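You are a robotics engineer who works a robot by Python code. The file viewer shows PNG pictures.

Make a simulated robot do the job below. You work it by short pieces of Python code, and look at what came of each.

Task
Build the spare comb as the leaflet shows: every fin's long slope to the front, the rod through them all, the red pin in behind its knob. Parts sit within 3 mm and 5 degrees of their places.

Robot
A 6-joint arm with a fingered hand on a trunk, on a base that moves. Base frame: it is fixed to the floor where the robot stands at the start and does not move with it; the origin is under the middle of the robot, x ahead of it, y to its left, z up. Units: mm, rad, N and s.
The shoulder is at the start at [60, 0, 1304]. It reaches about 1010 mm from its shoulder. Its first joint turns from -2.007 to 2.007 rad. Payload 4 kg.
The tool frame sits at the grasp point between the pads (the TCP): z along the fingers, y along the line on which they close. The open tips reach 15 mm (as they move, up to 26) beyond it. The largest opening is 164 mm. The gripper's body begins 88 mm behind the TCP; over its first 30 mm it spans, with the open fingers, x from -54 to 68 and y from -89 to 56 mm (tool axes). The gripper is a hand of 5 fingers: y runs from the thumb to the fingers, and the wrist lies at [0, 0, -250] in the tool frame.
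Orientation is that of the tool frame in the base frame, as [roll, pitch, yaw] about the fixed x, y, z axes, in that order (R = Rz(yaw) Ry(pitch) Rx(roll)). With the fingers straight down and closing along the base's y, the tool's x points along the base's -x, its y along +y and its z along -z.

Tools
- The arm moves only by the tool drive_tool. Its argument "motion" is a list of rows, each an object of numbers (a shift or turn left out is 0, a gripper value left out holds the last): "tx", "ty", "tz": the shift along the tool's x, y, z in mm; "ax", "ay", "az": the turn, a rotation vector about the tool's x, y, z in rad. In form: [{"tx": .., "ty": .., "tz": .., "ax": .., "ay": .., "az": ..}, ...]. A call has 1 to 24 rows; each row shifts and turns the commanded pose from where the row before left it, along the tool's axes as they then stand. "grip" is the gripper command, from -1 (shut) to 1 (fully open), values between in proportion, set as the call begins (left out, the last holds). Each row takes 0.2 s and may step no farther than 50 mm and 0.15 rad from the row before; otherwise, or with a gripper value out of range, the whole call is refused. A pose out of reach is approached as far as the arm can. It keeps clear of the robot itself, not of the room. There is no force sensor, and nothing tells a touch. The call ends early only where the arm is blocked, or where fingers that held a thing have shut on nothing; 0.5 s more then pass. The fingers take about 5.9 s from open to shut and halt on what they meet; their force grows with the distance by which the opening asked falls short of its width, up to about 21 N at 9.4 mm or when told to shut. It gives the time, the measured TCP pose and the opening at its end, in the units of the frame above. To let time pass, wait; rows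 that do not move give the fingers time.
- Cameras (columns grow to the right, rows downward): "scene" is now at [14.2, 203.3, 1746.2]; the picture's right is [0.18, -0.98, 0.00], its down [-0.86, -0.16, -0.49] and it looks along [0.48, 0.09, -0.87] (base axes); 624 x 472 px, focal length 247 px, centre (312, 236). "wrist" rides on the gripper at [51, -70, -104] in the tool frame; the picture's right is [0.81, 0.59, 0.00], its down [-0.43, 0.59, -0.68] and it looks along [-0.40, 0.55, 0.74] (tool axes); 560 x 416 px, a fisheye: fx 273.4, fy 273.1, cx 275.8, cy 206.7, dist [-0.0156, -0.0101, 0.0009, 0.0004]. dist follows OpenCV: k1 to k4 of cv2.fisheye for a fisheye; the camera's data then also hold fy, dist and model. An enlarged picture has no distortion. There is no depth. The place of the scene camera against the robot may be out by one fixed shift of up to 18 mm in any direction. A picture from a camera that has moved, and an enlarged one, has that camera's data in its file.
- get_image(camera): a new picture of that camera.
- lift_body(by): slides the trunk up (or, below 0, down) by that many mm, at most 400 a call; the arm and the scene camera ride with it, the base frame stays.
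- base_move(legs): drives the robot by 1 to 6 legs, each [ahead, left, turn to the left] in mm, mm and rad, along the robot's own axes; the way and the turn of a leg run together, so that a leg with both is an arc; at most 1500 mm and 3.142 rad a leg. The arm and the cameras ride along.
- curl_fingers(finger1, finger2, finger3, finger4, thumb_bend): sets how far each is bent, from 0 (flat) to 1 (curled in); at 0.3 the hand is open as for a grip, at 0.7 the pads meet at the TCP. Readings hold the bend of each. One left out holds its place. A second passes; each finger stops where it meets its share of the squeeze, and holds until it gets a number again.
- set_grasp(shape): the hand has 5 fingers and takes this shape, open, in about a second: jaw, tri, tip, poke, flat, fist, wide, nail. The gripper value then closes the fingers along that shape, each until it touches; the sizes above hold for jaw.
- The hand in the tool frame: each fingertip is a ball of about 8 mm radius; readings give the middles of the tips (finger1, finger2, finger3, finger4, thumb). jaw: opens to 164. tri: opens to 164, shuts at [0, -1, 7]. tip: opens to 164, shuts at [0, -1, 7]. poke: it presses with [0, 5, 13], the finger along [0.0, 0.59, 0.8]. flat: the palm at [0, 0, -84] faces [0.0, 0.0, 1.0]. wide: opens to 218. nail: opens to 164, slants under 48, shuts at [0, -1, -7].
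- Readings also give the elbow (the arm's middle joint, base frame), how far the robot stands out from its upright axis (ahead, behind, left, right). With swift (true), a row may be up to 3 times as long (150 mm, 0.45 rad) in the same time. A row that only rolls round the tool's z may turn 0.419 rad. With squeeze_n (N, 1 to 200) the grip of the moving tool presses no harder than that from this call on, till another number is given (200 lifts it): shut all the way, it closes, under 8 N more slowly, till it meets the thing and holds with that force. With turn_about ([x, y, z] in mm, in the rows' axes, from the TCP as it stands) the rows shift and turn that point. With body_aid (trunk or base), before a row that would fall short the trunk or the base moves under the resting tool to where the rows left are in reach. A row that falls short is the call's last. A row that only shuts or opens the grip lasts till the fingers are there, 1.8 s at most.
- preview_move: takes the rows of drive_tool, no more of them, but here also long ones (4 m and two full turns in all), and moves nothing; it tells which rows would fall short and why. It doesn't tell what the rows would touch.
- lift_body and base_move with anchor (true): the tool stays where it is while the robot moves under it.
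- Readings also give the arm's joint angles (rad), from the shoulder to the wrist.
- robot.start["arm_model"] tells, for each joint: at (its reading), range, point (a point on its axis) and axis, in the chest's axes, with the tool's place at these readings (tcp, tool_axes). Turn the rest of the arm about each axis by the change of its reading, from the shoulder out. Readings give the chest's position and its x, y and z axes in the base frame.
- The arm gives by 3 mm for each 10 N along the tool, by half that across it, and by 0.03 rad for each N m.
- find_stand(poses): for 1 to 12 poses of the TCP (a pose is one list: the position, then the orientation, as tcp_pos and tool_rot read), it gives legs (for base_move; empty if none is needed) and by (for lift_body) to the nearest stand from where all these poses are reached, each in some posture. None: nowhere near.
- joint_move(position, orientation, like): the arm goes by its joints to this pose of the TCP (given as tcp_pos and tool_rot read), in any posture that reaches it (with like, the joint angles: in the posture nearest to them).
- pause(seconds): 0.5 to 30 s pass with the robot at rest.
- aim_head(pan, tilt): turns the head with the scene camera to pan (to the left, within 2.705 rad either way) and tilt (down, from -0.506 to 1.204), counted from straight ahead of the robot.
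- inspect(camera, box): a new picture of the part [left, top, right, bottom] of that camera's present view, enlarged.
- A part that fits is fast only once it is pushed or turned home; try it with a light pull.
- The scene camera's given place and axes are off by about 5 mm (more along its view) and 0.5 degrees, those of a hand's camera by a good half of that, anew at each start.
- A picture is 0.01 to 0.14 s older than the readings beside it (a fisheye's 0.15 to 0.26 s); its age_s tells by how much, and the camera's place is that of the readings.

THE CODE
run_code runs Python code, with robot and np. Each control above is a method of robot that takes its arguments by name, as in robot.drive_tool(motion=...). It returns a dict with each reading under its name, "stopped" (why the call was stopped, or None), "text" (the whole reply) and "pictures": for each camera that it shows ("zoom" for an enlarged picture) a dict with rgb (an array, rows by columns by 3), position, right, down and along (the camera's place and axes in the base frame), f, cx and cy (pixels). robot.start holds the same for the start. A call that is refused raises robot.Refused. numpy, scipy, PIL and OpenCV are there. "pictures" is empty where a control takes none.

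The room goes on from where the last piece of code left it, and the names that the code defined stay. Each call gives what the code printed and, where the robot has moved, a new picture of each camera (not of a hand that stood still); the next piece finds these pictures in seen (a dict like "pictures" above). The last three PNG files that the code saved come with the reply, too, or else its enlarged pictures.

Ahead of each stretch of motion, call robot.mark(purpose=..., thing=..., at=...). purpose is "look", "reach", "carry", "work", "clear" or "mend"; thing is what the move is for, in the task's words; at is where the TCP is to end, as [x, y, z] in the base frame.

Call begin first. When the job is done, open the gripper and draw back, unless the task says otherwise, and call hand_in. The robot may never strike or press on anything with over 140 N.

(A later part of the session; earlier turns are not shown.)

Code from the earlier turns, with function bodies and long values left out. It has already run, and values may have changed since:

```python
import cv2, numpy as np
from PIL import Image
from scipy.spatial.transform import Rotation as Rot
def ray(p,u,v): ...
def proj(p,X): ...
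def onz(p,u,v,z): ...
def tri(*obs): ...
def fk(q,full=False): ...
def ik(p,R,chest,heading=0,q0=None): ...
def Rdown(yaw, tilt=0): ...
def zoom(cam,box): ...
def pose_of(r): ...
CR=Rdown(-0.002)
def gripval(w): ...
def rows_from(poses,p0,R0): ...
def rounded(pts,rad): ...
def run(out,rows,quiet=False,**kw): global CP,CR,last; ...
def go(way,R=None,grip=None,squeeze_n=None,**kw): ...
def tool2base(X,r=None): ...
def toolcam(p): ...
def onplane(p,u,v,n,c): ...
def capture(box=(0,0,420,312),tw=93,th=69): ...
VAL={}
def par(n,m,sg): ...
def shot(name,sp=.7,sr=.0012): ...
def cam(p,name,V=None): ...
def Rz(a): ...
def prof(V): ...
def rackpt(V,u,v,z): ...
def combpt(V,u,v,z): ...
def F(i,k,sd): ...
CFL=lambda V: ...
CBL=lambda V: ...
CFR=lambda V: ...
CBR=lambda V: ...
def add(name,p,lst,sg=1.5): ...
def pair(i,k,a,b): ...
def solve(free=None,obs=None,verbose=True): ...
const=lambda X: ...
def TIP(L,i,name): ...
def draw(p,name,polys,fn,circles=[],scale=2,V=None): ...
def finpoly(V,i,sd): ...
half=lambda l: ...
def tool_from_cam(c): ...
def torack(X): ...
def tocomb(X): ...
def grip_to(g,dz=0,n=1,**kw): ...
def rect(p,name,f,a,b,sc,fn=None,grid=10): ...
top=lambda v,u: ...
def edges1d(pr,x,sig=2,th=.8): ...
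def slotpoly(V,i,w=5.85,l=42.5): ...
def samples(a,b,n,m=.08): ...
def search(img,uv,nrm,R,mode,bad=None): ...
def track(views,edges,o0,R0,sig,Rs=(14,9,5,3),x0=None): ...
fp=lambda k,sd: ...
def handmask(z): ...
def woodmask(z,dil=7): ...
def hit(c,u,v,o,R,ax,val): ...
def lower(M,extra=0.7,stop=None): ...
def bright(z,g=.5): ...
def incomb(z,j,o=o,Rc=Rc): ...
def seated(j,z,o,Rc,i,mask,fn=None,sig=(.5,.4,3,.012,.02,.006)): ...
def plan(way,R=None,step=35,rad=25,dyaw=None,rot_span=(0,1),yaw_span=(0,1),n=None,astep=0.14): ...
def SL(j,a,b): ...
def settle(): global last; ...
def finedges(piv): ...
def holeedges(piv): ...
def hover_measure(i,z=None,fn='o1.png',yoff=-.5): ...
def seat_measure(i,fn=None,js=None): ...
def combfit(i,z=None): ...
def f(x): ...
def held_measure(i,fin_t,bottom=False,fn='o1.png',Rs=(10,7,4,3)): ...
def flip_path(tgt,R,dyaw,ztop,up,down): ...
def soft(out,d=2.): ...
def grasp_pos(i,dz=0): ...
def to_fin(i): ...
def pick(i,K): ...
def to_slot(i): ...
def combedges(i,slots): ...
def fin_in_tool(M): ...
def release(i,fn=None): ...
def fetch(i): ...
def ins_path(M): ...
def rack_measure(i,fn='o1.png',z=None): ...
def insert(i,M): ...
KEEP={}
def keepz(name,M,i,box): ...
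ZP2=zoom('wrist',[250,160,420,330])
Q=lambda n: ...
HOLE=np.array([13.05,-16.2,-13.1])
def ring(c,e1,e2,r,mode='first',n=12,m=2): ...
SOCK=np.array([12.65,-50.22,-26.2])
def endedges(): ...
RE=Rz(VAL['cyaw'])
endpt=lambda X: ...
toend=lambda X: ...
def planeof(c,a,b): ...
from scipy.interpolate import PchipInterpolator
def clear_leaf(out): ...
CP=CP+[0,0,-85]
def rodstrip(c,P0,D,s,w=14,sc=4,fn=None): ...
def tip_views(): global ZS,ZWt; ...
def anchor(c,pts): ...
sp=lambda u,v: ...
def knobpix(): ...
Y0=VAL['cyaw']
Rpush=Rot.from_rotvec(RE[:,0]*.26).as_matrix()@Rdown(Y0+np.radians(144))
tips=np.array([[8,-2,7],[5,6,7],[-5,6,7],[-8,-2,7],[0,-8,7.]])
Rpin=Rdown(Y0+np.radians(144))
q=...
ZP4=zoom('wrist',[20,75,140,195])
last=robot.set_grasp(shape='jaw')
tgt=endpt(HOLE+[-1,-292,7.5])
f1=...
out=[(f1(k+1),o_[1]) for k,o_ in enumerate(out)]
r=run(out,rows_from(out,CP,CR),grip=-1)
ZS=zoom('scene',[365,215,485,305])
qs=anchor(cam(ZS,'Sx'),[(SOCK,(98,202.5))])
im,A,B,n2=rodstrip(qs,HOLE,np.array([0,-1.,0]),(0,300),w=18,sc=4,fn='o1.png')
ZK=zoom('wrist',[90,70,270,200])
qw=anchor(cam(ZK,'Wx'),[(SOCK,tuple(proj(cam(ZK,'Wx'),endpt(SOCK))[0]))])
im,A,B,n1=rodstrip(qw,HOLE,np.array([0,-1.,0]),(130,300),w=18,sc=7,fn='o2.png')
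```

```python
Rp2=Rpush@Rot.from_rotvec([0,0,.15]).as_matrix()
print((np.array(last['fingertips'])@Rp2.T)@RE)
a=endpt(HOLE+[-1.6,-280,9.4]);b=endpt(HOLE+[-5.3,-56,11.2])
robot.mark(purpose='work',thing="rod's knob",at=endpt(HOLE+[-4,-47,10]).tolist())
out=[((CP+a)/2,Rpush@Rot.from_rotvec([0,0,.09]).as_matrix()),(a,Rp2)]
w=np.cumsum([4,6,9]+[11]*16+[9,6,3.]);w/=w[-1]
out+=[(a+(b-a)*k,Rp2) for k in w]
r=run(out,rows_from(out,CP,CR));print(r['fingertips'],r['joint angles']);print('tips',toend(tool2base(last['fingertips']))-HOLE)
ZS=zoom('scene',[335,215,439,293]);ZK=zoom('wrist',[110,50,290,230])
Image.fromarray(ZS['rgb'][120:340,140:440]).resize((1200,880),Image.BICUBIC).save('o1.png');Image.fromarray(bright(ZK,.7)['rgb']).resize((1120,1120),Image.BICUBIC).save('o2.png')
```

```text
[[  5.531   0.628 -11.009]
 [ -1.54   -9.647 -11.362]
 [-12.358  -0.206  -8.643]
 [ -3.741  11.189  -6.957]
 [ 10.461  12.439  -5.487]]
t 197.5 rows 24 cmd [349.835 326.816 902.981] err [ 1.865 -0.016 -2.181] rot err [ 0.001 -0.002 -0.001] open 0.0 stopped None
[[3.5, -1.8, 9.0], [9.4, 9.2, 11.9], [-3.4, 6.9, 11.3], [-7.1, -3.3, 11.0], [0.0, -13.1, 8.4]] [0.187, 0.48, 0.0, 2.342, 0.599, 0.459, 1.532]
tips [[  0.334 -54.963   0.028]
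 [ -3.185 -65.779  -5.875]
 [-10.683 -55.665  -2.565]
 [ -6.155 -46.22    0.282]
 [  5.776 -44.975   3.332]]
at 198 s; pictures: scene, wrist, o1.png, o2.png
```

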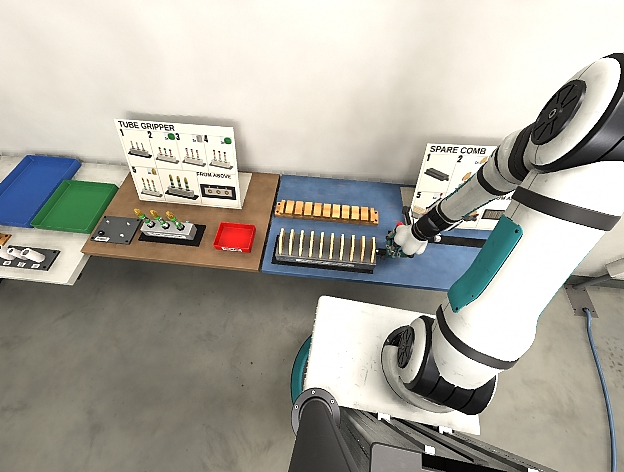

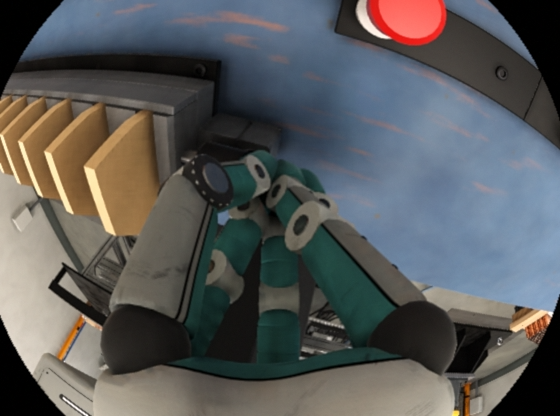

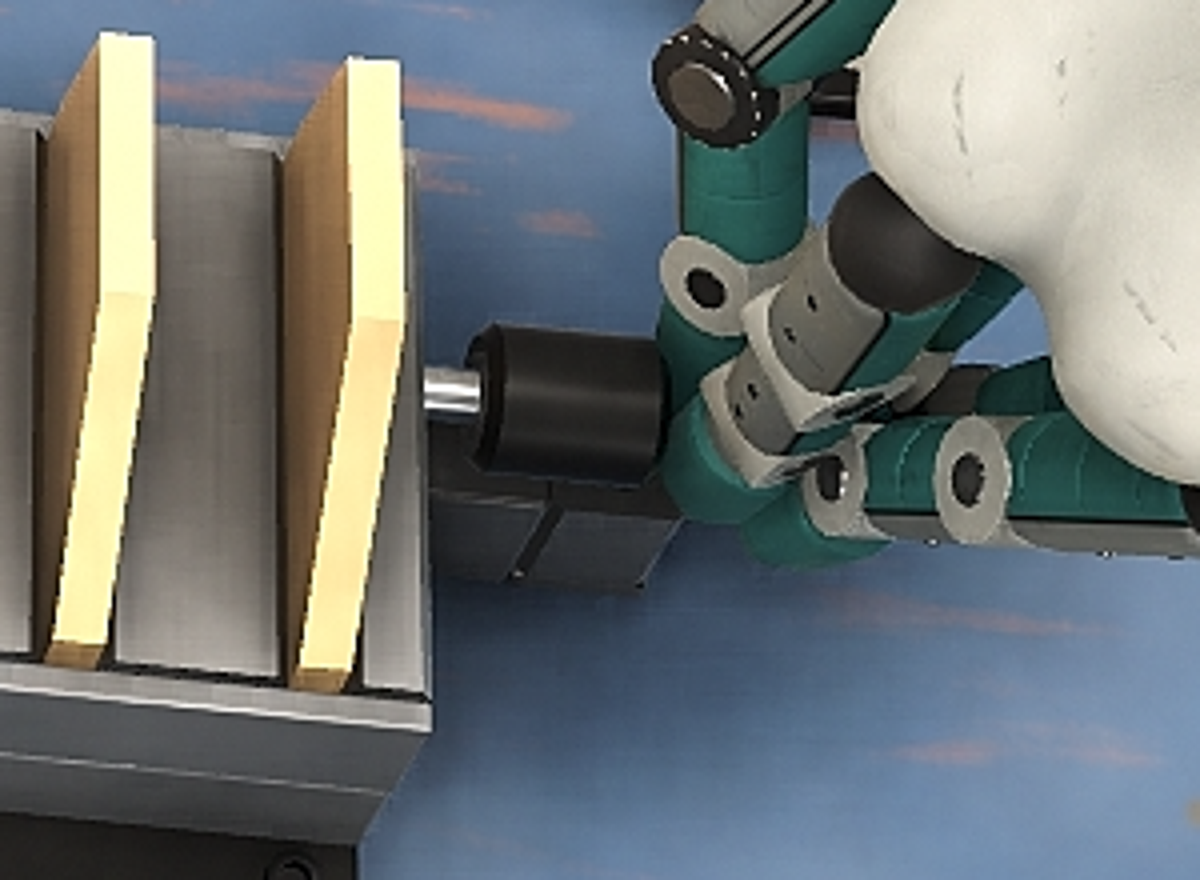

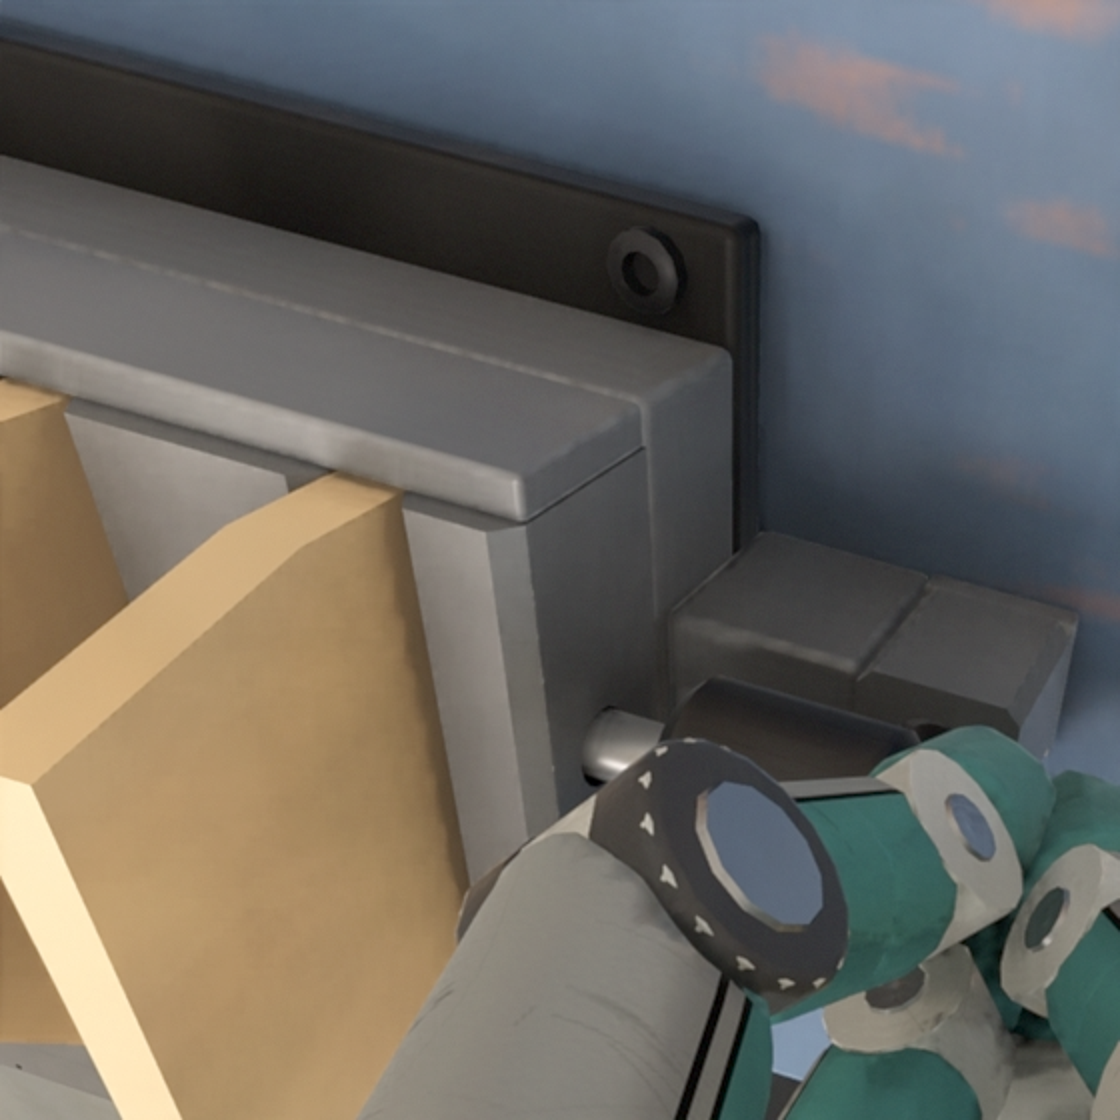

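```python
out=[(CP+RE@np.array([0,v,z]),CR) for v,z in((3,.3),(7,.6),(10,.8),(11.5,.8),(11.5,.8))]
r=run(out,rows_from(out,CP,CR));print('tips',toend(tool2base(last['fingertips']))-HOLE)
ZS=zoom('scene',[335,215,439,293]);ZK=zoom('wrist',[110,50,290,230]);ZP5=zoom('wrist',[350,0,480,80])
Image.fromarray(ZS['rgb'][120:340,140:440]).resize((900,660),Image.BICUBIC).save('o1.png');Image.fromarray(bright(ZK,.7)['rgb']).resize((840,840),Image.BICUBIC).save('o2.png');Image.fromarray(ZP5['rgb']).save('o3.png')
```

```text
t 199.0 rows 5 cmd [349.013 338.287 903.781] err [ 2.587 -1.387 -2.781] rot err [ 0.001 -0.002 -0.001] open 0.0 stopped None
tips [[  0.251 -44.841  -0.487]
 [ -0.806 -53.928  -5.405]
 [ -7.789 -47.176  -2.372]
 [ -6.516 -37.289   0.379]
 [  5.199 -35.67    3.943]]
at 199 s; pictures: scene, wrist, o1.png, o2.png, o3.png
```

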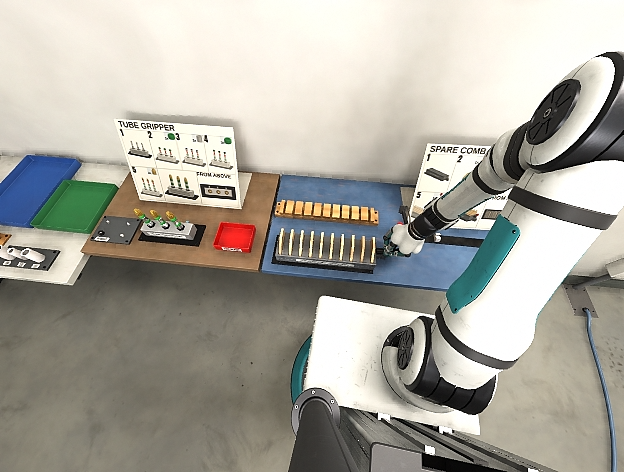

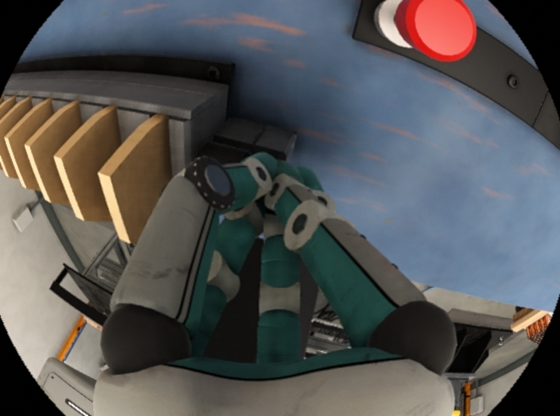

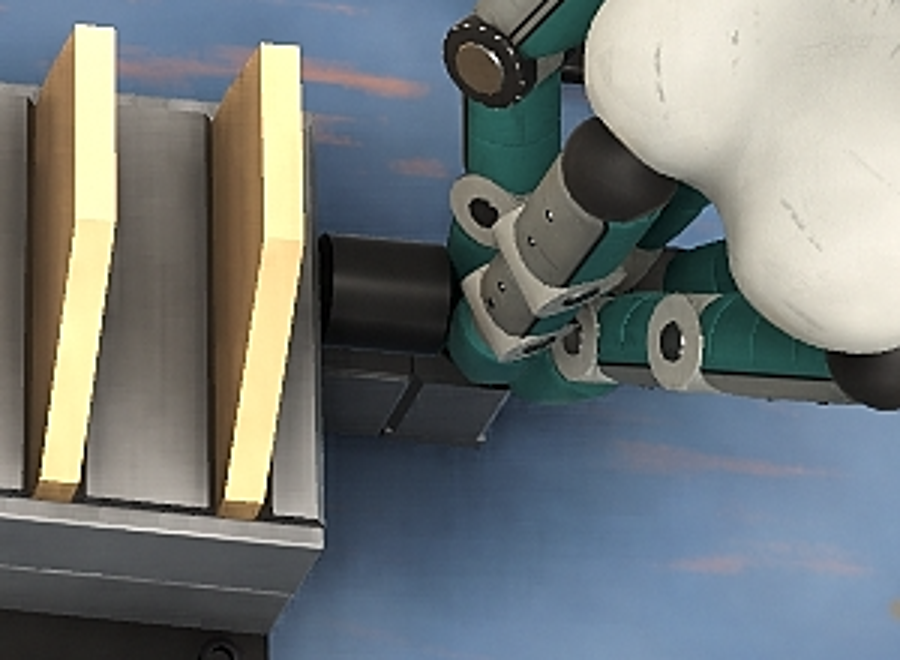

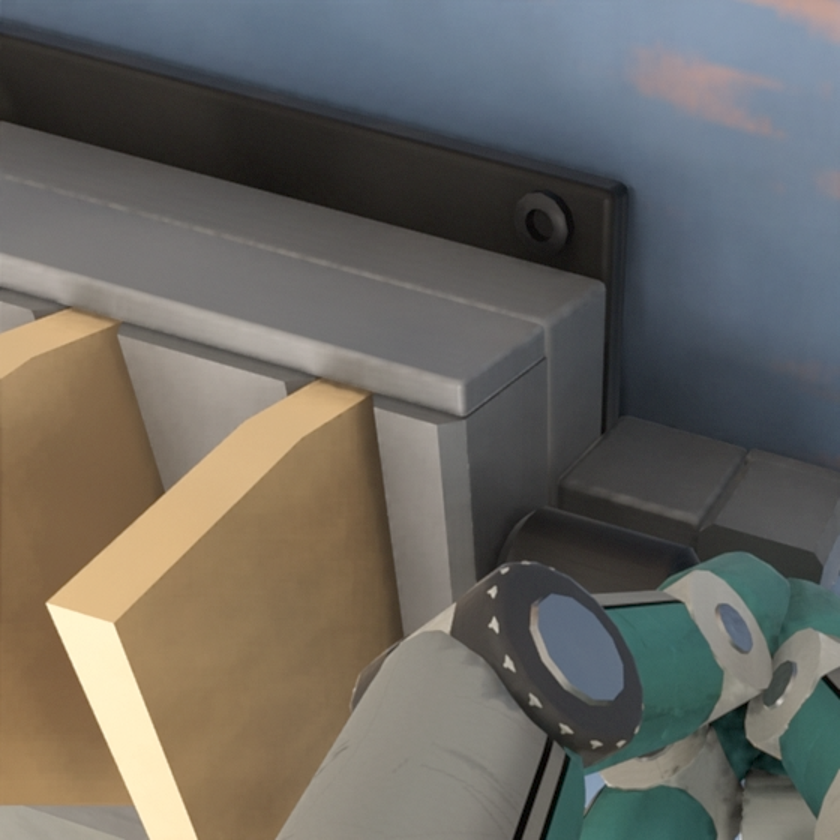

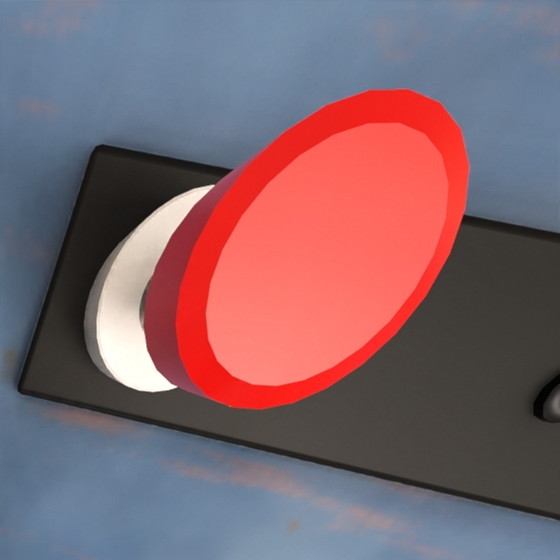

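```python
X,e=tri((cam(ZP5,'Wx'),320,261),(cam(ZP4,'Wx'),223,420),(cam(KEEP['pin10b'][0],'Wx'),206,416),(cam(ZP2,'Wx'),178,452),(cam(KEEP['pin10'][0],'Wx'),203.5,393));PT=toend(X);print(PT,e)
X,e=tri((cam(ZP4,'Wx'),422,298),(cam(KEEP['pin10b'][0],'Wx'),385,290),(cam(ZP2,'Wx'),164,309),(cam(KEEP['pin10'][0],'Wx'),350,284));PH=toend(X);print(PH,e)
assert np.linalg.norm(PT-[104,-96,27])<4
tgt=endpt(PT+[-1.2,.8,30])
robot.mark(purpose='reach',thing='red pin',at=endpt(PT+[0,0,-3]).tolist())
out,rows=plan([CP+RE@[0,-24,6],endpt([25,-92,PT[2]+34]),tgt],Rpin,step=18,rad=25,rot_span=(.25,.9))
out,rows=soft(out);out.append(out[-1]);r=run(out,rows_from(out,CP,CR),grip=gripval(36));print(r['fingertips'])
ZK=zoom('wrist',[195,50,375,230]);ZS=zoom('scene',[345,200,449,278])
im,A,B,n=rodstrip(cam(ZP2,'Wx'),endpt(PT),np.array([0,0,-1.]),(-10,95),w=16,sc=8,fn='o3.png')
Image.fromarray(ZK['rgb']).save('o1.png');Image.fromarray(ZS['rgb']).resize((1248,936),Image.BICUBIC).save('o2.png')
```

```text
[104.605 -96.736  27.335] [1.1, 0.8, 0.7, 0.9, 0.9]
[104.921 -96.158 -24.51 ] [1.1, 0.5, 0.9, 0.8]
t 201.8 rows 13 cmd [446.942 309.98  962.216] err [ 1.458 -1.28  -3.416] rot err [ 0.001 -0.002 -0.   ] open 36.5 stopped None
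[[25.2, -8.3, 6.6], [15.5, 21.1, 6.6], [-15.2, 21.2, 7.0], [-24.6, -7.8, 5.2], [-0.3, -26.3, 6.2]]
at 202 s; pictures: scene, wrist, o3.png, o1.png, o2.png
```

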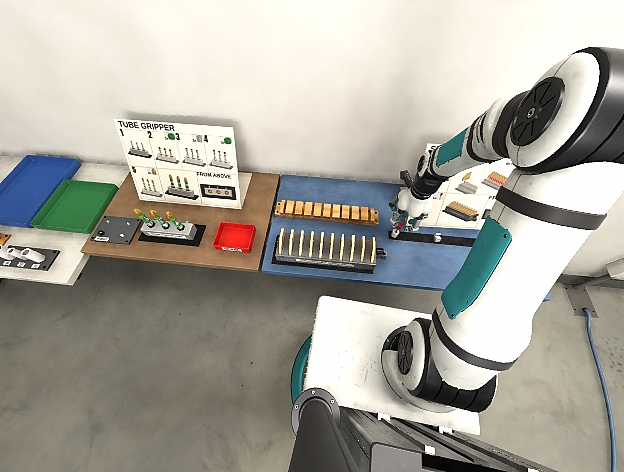

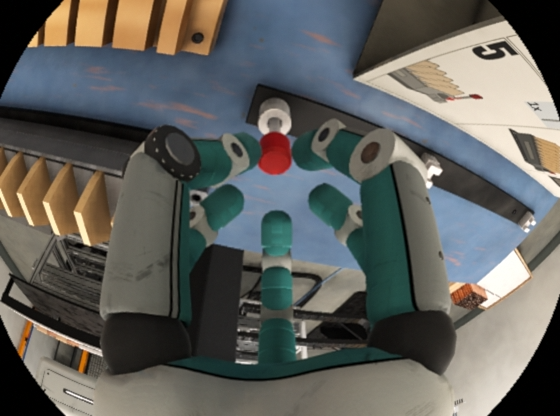

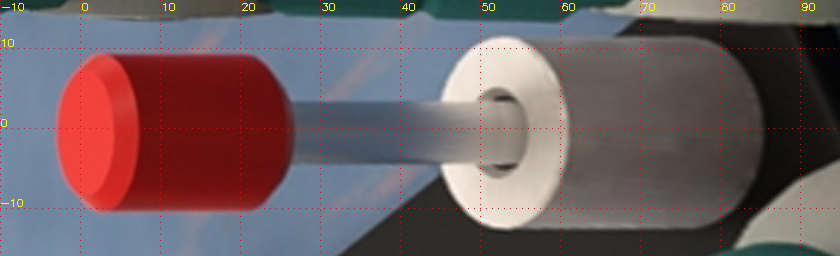

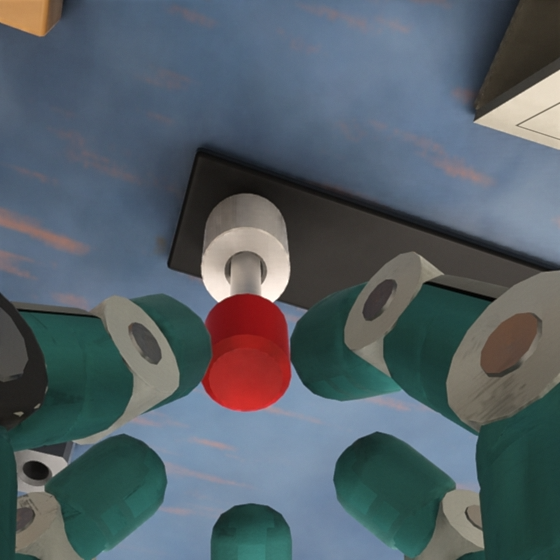

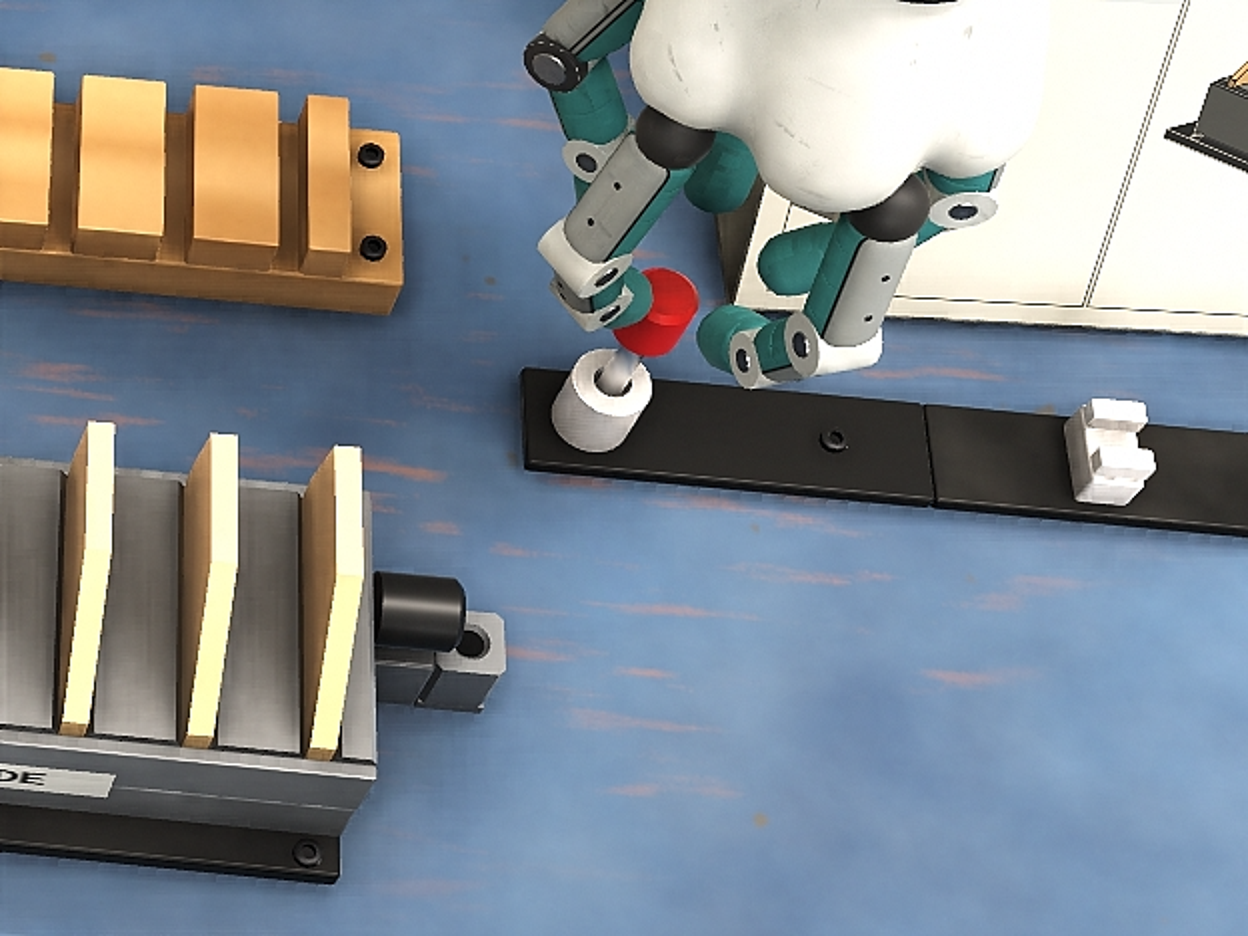

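```python
c=cam(ZK,'Wx');tp,tR=tool_from_cam(c);P=onz(c,248,380,endpt(PT)[2]);d=P-tp;print(d,toend(P),toend(onz(c,245.5,267,endpt(PH)[2])),tp-CP)
assert np.hypot(d[0],d[1])<3.5
out=[(CP+np.array([d[0]*min(1,2*k),d[1]*min(1,2*k),(d[2]-3.5)*k]),CR) for k in(.2,.55,.85,1)]
run(out,rows_from(out,CP,CR));r=grip_to(-1,squeeze_n=14);print(r['fingertips'],toend(r['tcp_pos'])-PT)
ZK1=zoom('wrist',[215,80,355,220]);L_pin=last
```

```text
[  1.117   0.999 -26.786] [105.176 -96.631  27.335] [105.915 -95.831 -24.51 ] [ 0.699 -1.565 -3.214]
t 203.0 rows 4 cmd [448.06  310.979 931.93 ] err [ 1.74   0.521 -1.83 ] rot err [ 0.001 -0.002 -0.   ] open 36.5 stopped None
t 204.9 rows 1 cmd [448.06  310.979 931.93 ] err [ 1.44   0.321 -1.93 ] rot err [ 0.001 -0.002 -0.   ] open 14.5 stopped None
[[13.4, -4.6, 7.0], [9.6, 11.1, 7.2], [-9.4, 11.5, 7.2], [-13.8, -5.0, 5.9], [0.3, -15.0, 5.5]] [ 1.446  1.933 -2.216]
at 205 s; pictures: scene, wrist, 299_zoom.png
```

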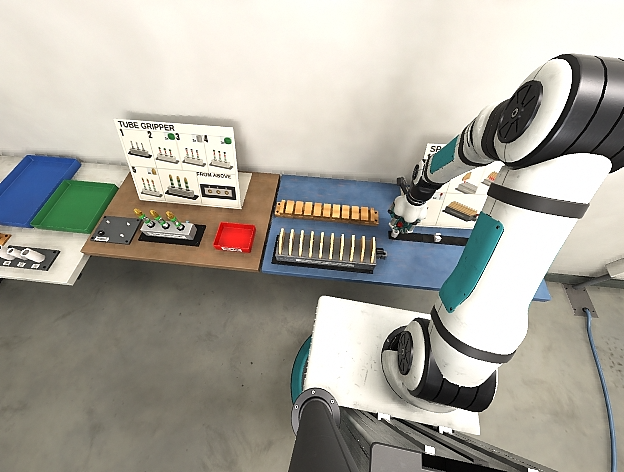

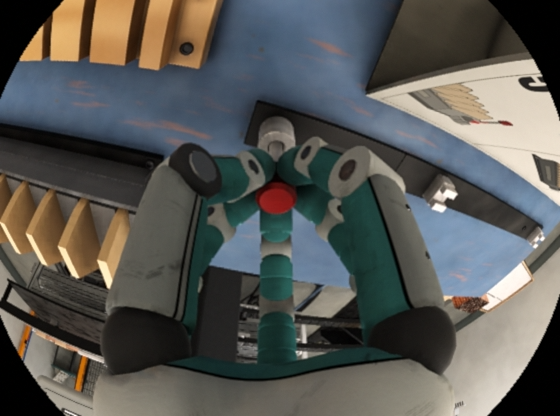

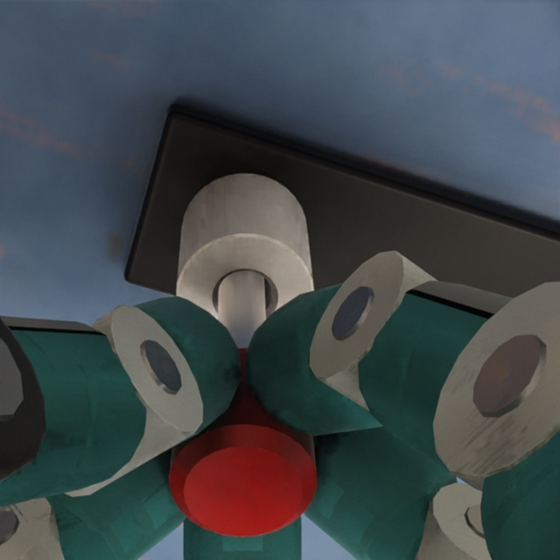

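```python
robot.mark(purpose='carry',thing='red pin',at=endpt(SOCK+[0,0,52]).tolist())
tgt=endpt(SOCK+[-1.8,-1.2,74+10+2]);zt=CP[2]+48
out,rows=plan([[CP[0],CP[1],zt],[tgt[0],tgt[1],zt],tgt],step=16,rad=16)
out,rows=soft(out);out.append(out[-1]);r=run(out,rows_from(out,CP,CR));print(r['fingertips'])
def pin_views():
    global ZK,ZS
    ZK=zoom('wrist',[220,95,330,205]);ZS=zoom('scene',[335,205,439,283])
    Image.fromarray(bright(ZK,.7)['rgb']).resize((1120,1120),Image.BICUBIC).save('o1.png');Image.fromarray(ZS['rgb'][160:380,170:420]).resize((1000,880),Image.BICUBIC).save('o2.png')
pin_views()
```

```text
t 208.0 rows 15 cmd [351.441 347.765 964.681] err [ 0.859 -0.065 -2.481] rot err [-0.003  0.003  0.001] open 14.5 stopped None
[[13.4, -4.6, 7.0], [9.6, 11.1, 7.2], [-9.4, 11.5, 7.2], [-13.8, -5.0, 5.9], [0.3, -15.0, 5.5]]
at 208 s; pictures: scene, wrist, o1.png, o2.png
```

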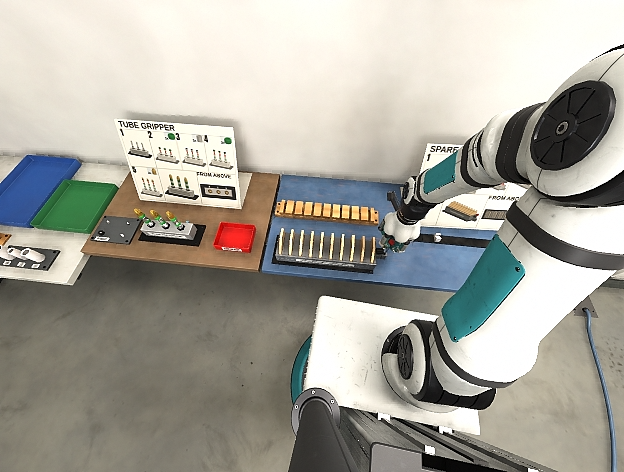

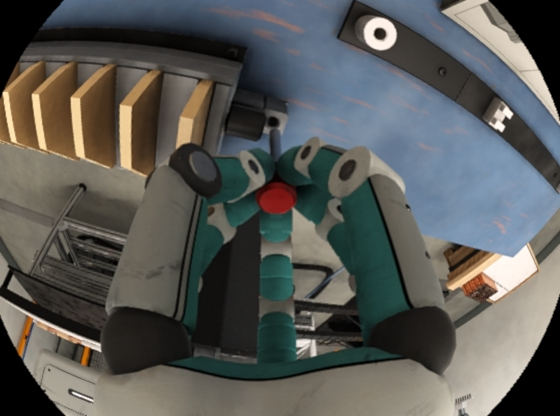

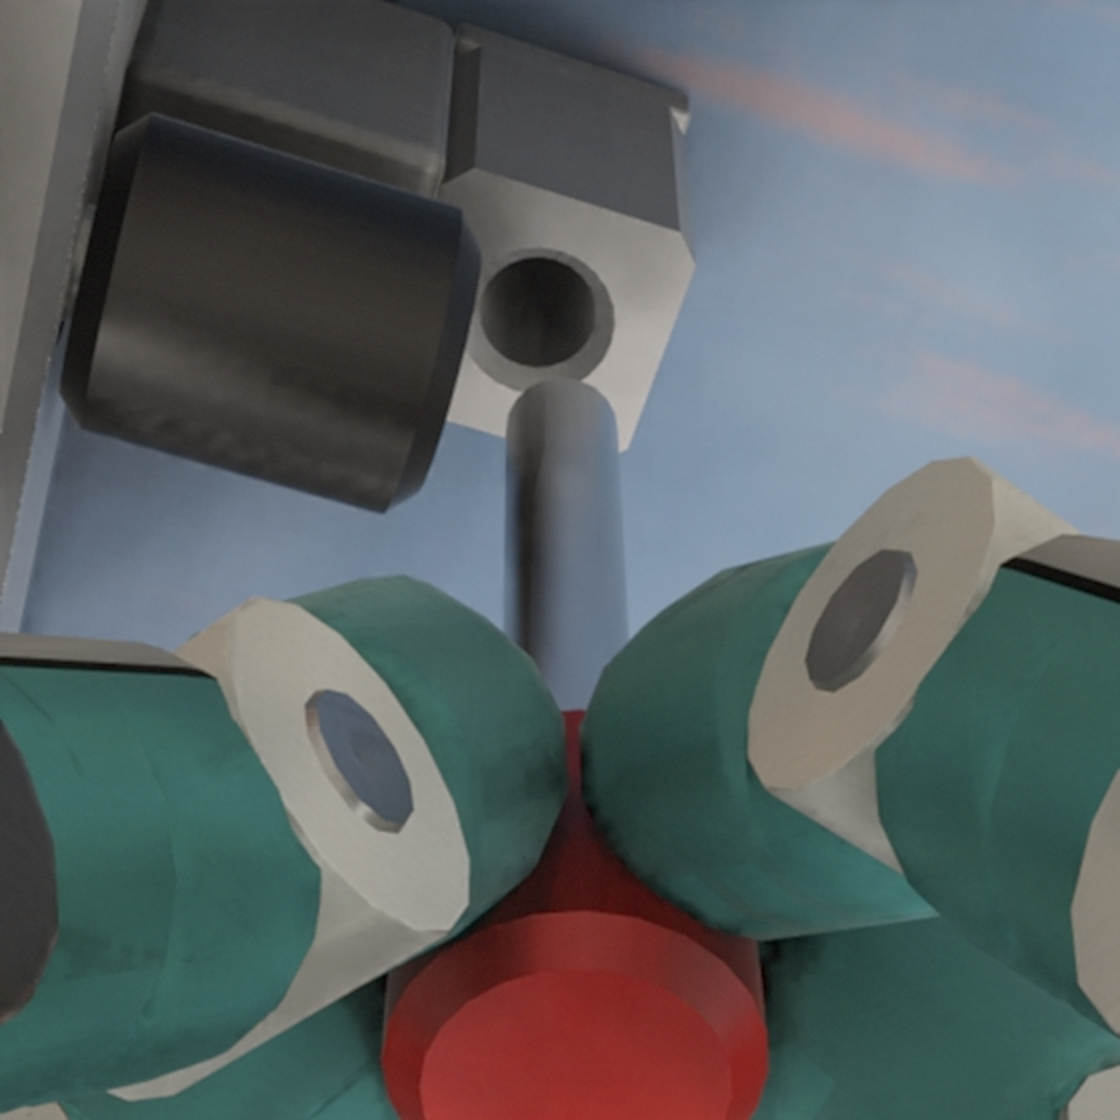

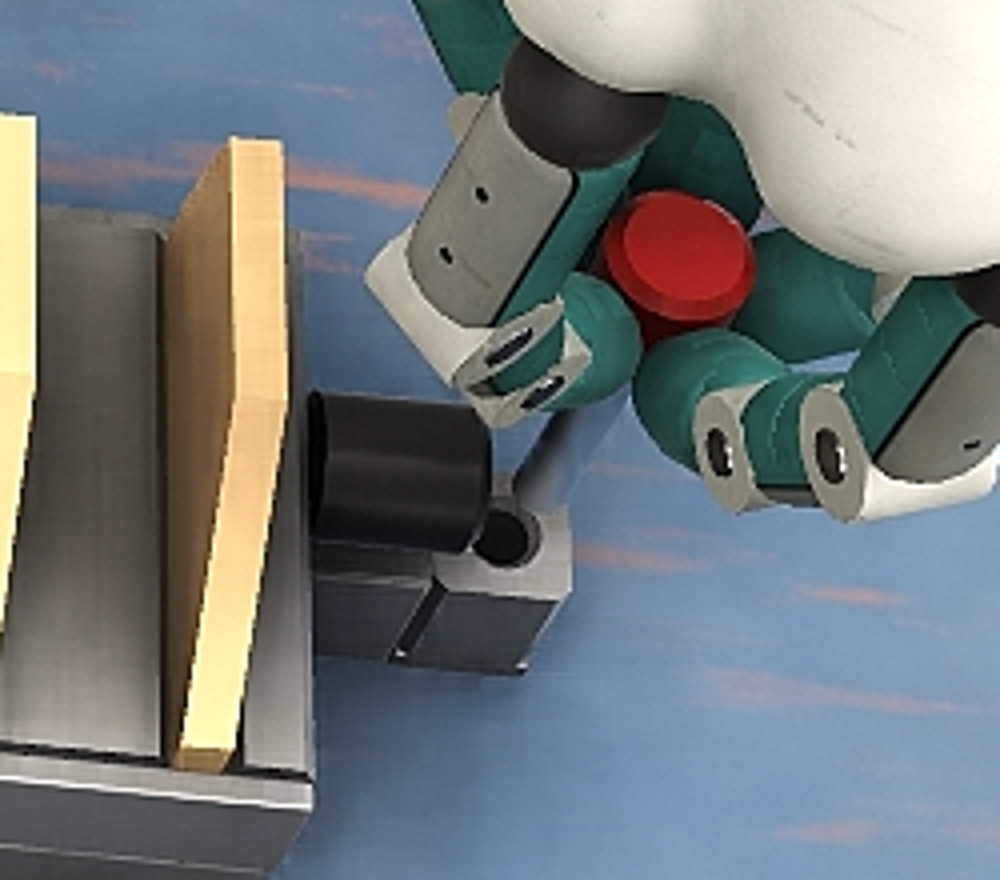

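```python
sp=lambda u,v:(u/4+170,v/4+160)
qw=anchor(cam(ZK,'Wx'),[(SOCK,(541.5/2,320/2))]);qs=anchor(cam(ZS,'Sx'),[(SOCK,sp(505,538))])
Bp,e=tri((qw,281,214),(qs,*sp(537,487)));print('foot',Bp-SOCK,e)
Tp,e=tri((qw,577/2,545),(qs,*sp(680,247)));print('top',Tp-SOCK,e,Tp-Bp)
print('tcp',toend(last['tcp_pos'])-SOCK)
cir=lambda C,r:np.array([C+r*np.array([np.cos(t),np.sin(t),0]) for t in np.linspace(0,6.283,30)])
draw(qs,None,[cir(Bp,3.9),(cir(SOCK,5.85),(0,255,0))],'o2.png',scale=8);Image.open('o2.png').crop((2100,2050,2700,2550)).save('o2.png')
draw(qw,None,[cir(Bp,3.9),(cir(SOCK,5.85),(0,255,0))],'o1.png',scale=3);Image.open('o1.png').crop((550,250,1150,850)).save('o1.png')
```

```text
anchor [ 1.284 -0.185 -0.566] [ 0.038 -0.083]
anchor [0.555 0.822 0.052] [-0.197 -0.152]
foot [ 0.383 -1.013 16.398] [0.5, 0.5]
top [ 1.956 -1.337 87.613] [0.5, 0.5] [ 1.573 -0.323 71.215]
tcp [-0.948 -1.326 83.519]
at 208 s; pictures: o2.png, o1.png
```

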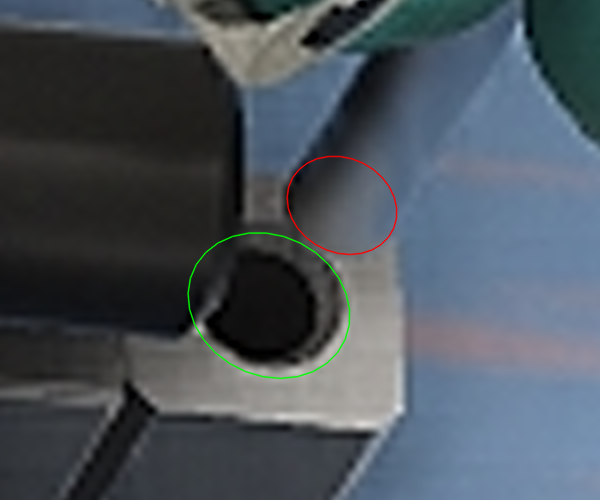

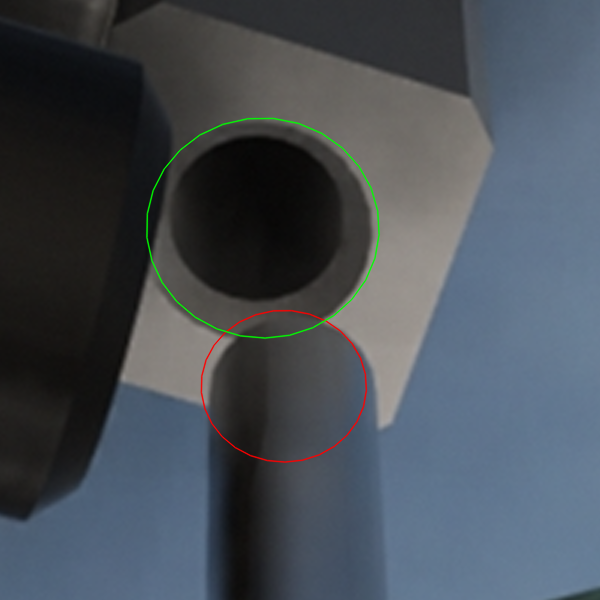

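```python
ZKa=ZK;P_h=CP.copy()
out=[(CP+RE@np.array([-.5*k,1.2*k,-z]),CR) for k,z in((.7,3),(1,8),(1,13),(1,17),(1,21),(1,25),(1,28),(1,28))]
r=run(out,rows_from(out,CP,CR));print(r['fingertips']);pin_views()
```

```text
t 209.7 rows 8 cmd [350.857 348.926 936.681] err [ 0.943 -2.626 -2.181] rot err [-0.001  0.004  0.001] open 14.5 stopped None
[[13.6, -5.1, 5.9], [9.6, 11.1, 7.2], [-9.4, 11.5, 7.2], [-13.8, -5.0, 5.9], [0.3, -15.0, 5.5]]
at 210 s; pictures: scene, wrist, o1.png, o2.png
```

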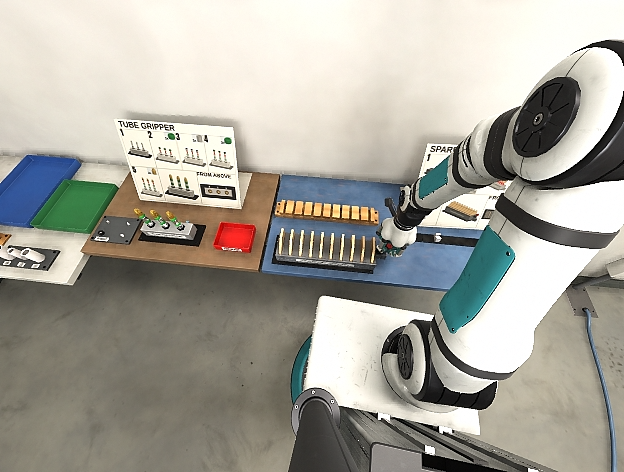

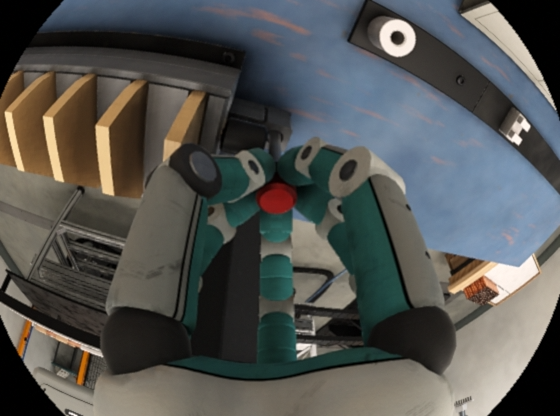

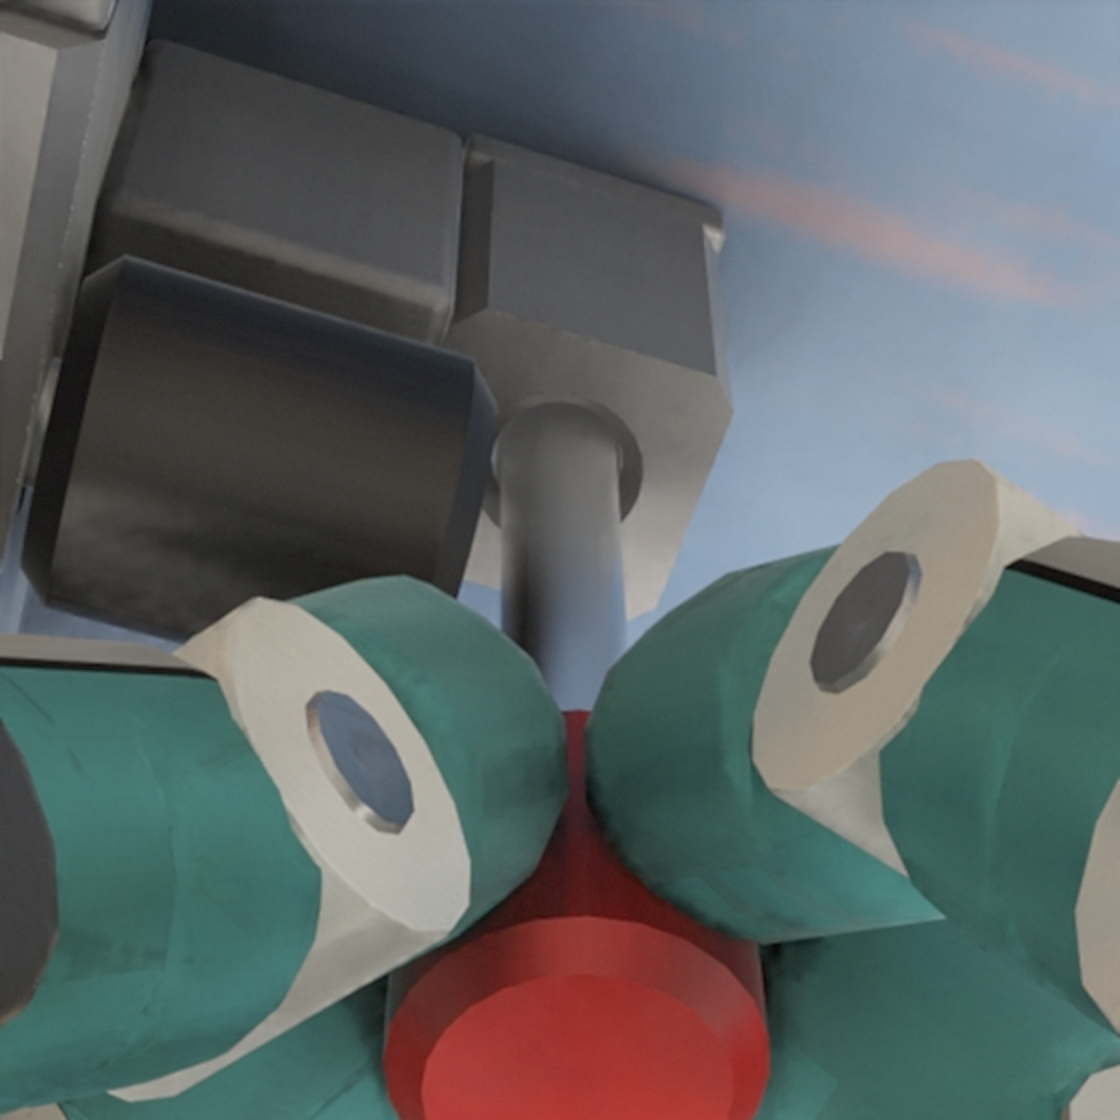

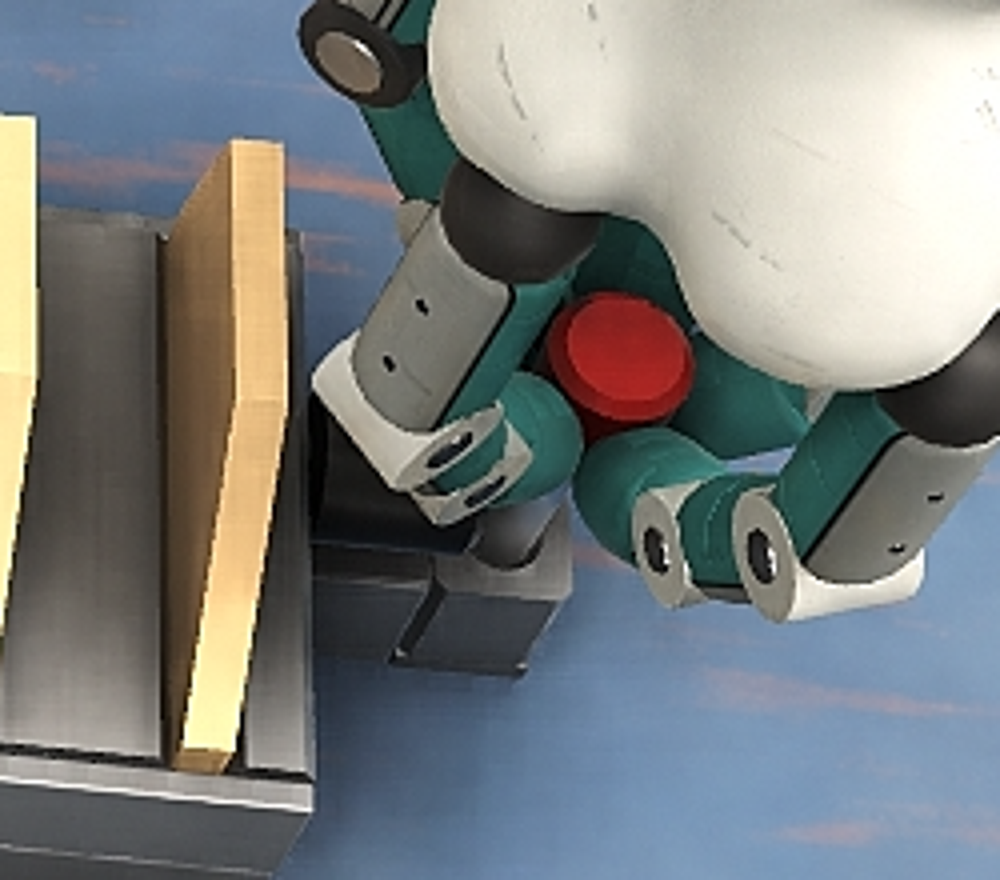

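```python
ZKb=ZK
out=[(CP+RE@np.array([0,.8*k,-z]),CR) for k,z in((.5,2.5),(1,5.5),(1,8.5),(1,11),(1,11))]
r=run(out,rows_from(out,CP,CR));print(r['fingertips']);pin_views()
```

```text
t 210.8 rows 5 cmd [350.8   349.724 925.681] err [ 2.3   -0.224  0.519] rot err [-0.003  0.003  0.001] open 14.6 stopped None
[[13.6, -5.1, 5.9], [9.6, 11.1, 7.2], [-9.4, 11.5, 7.2], [-13.8, -5.0, 5.9], [0.3, -15.0, 5.5]]
at 211 s; pictures: scene, wrist, o1.png, o2.png
```

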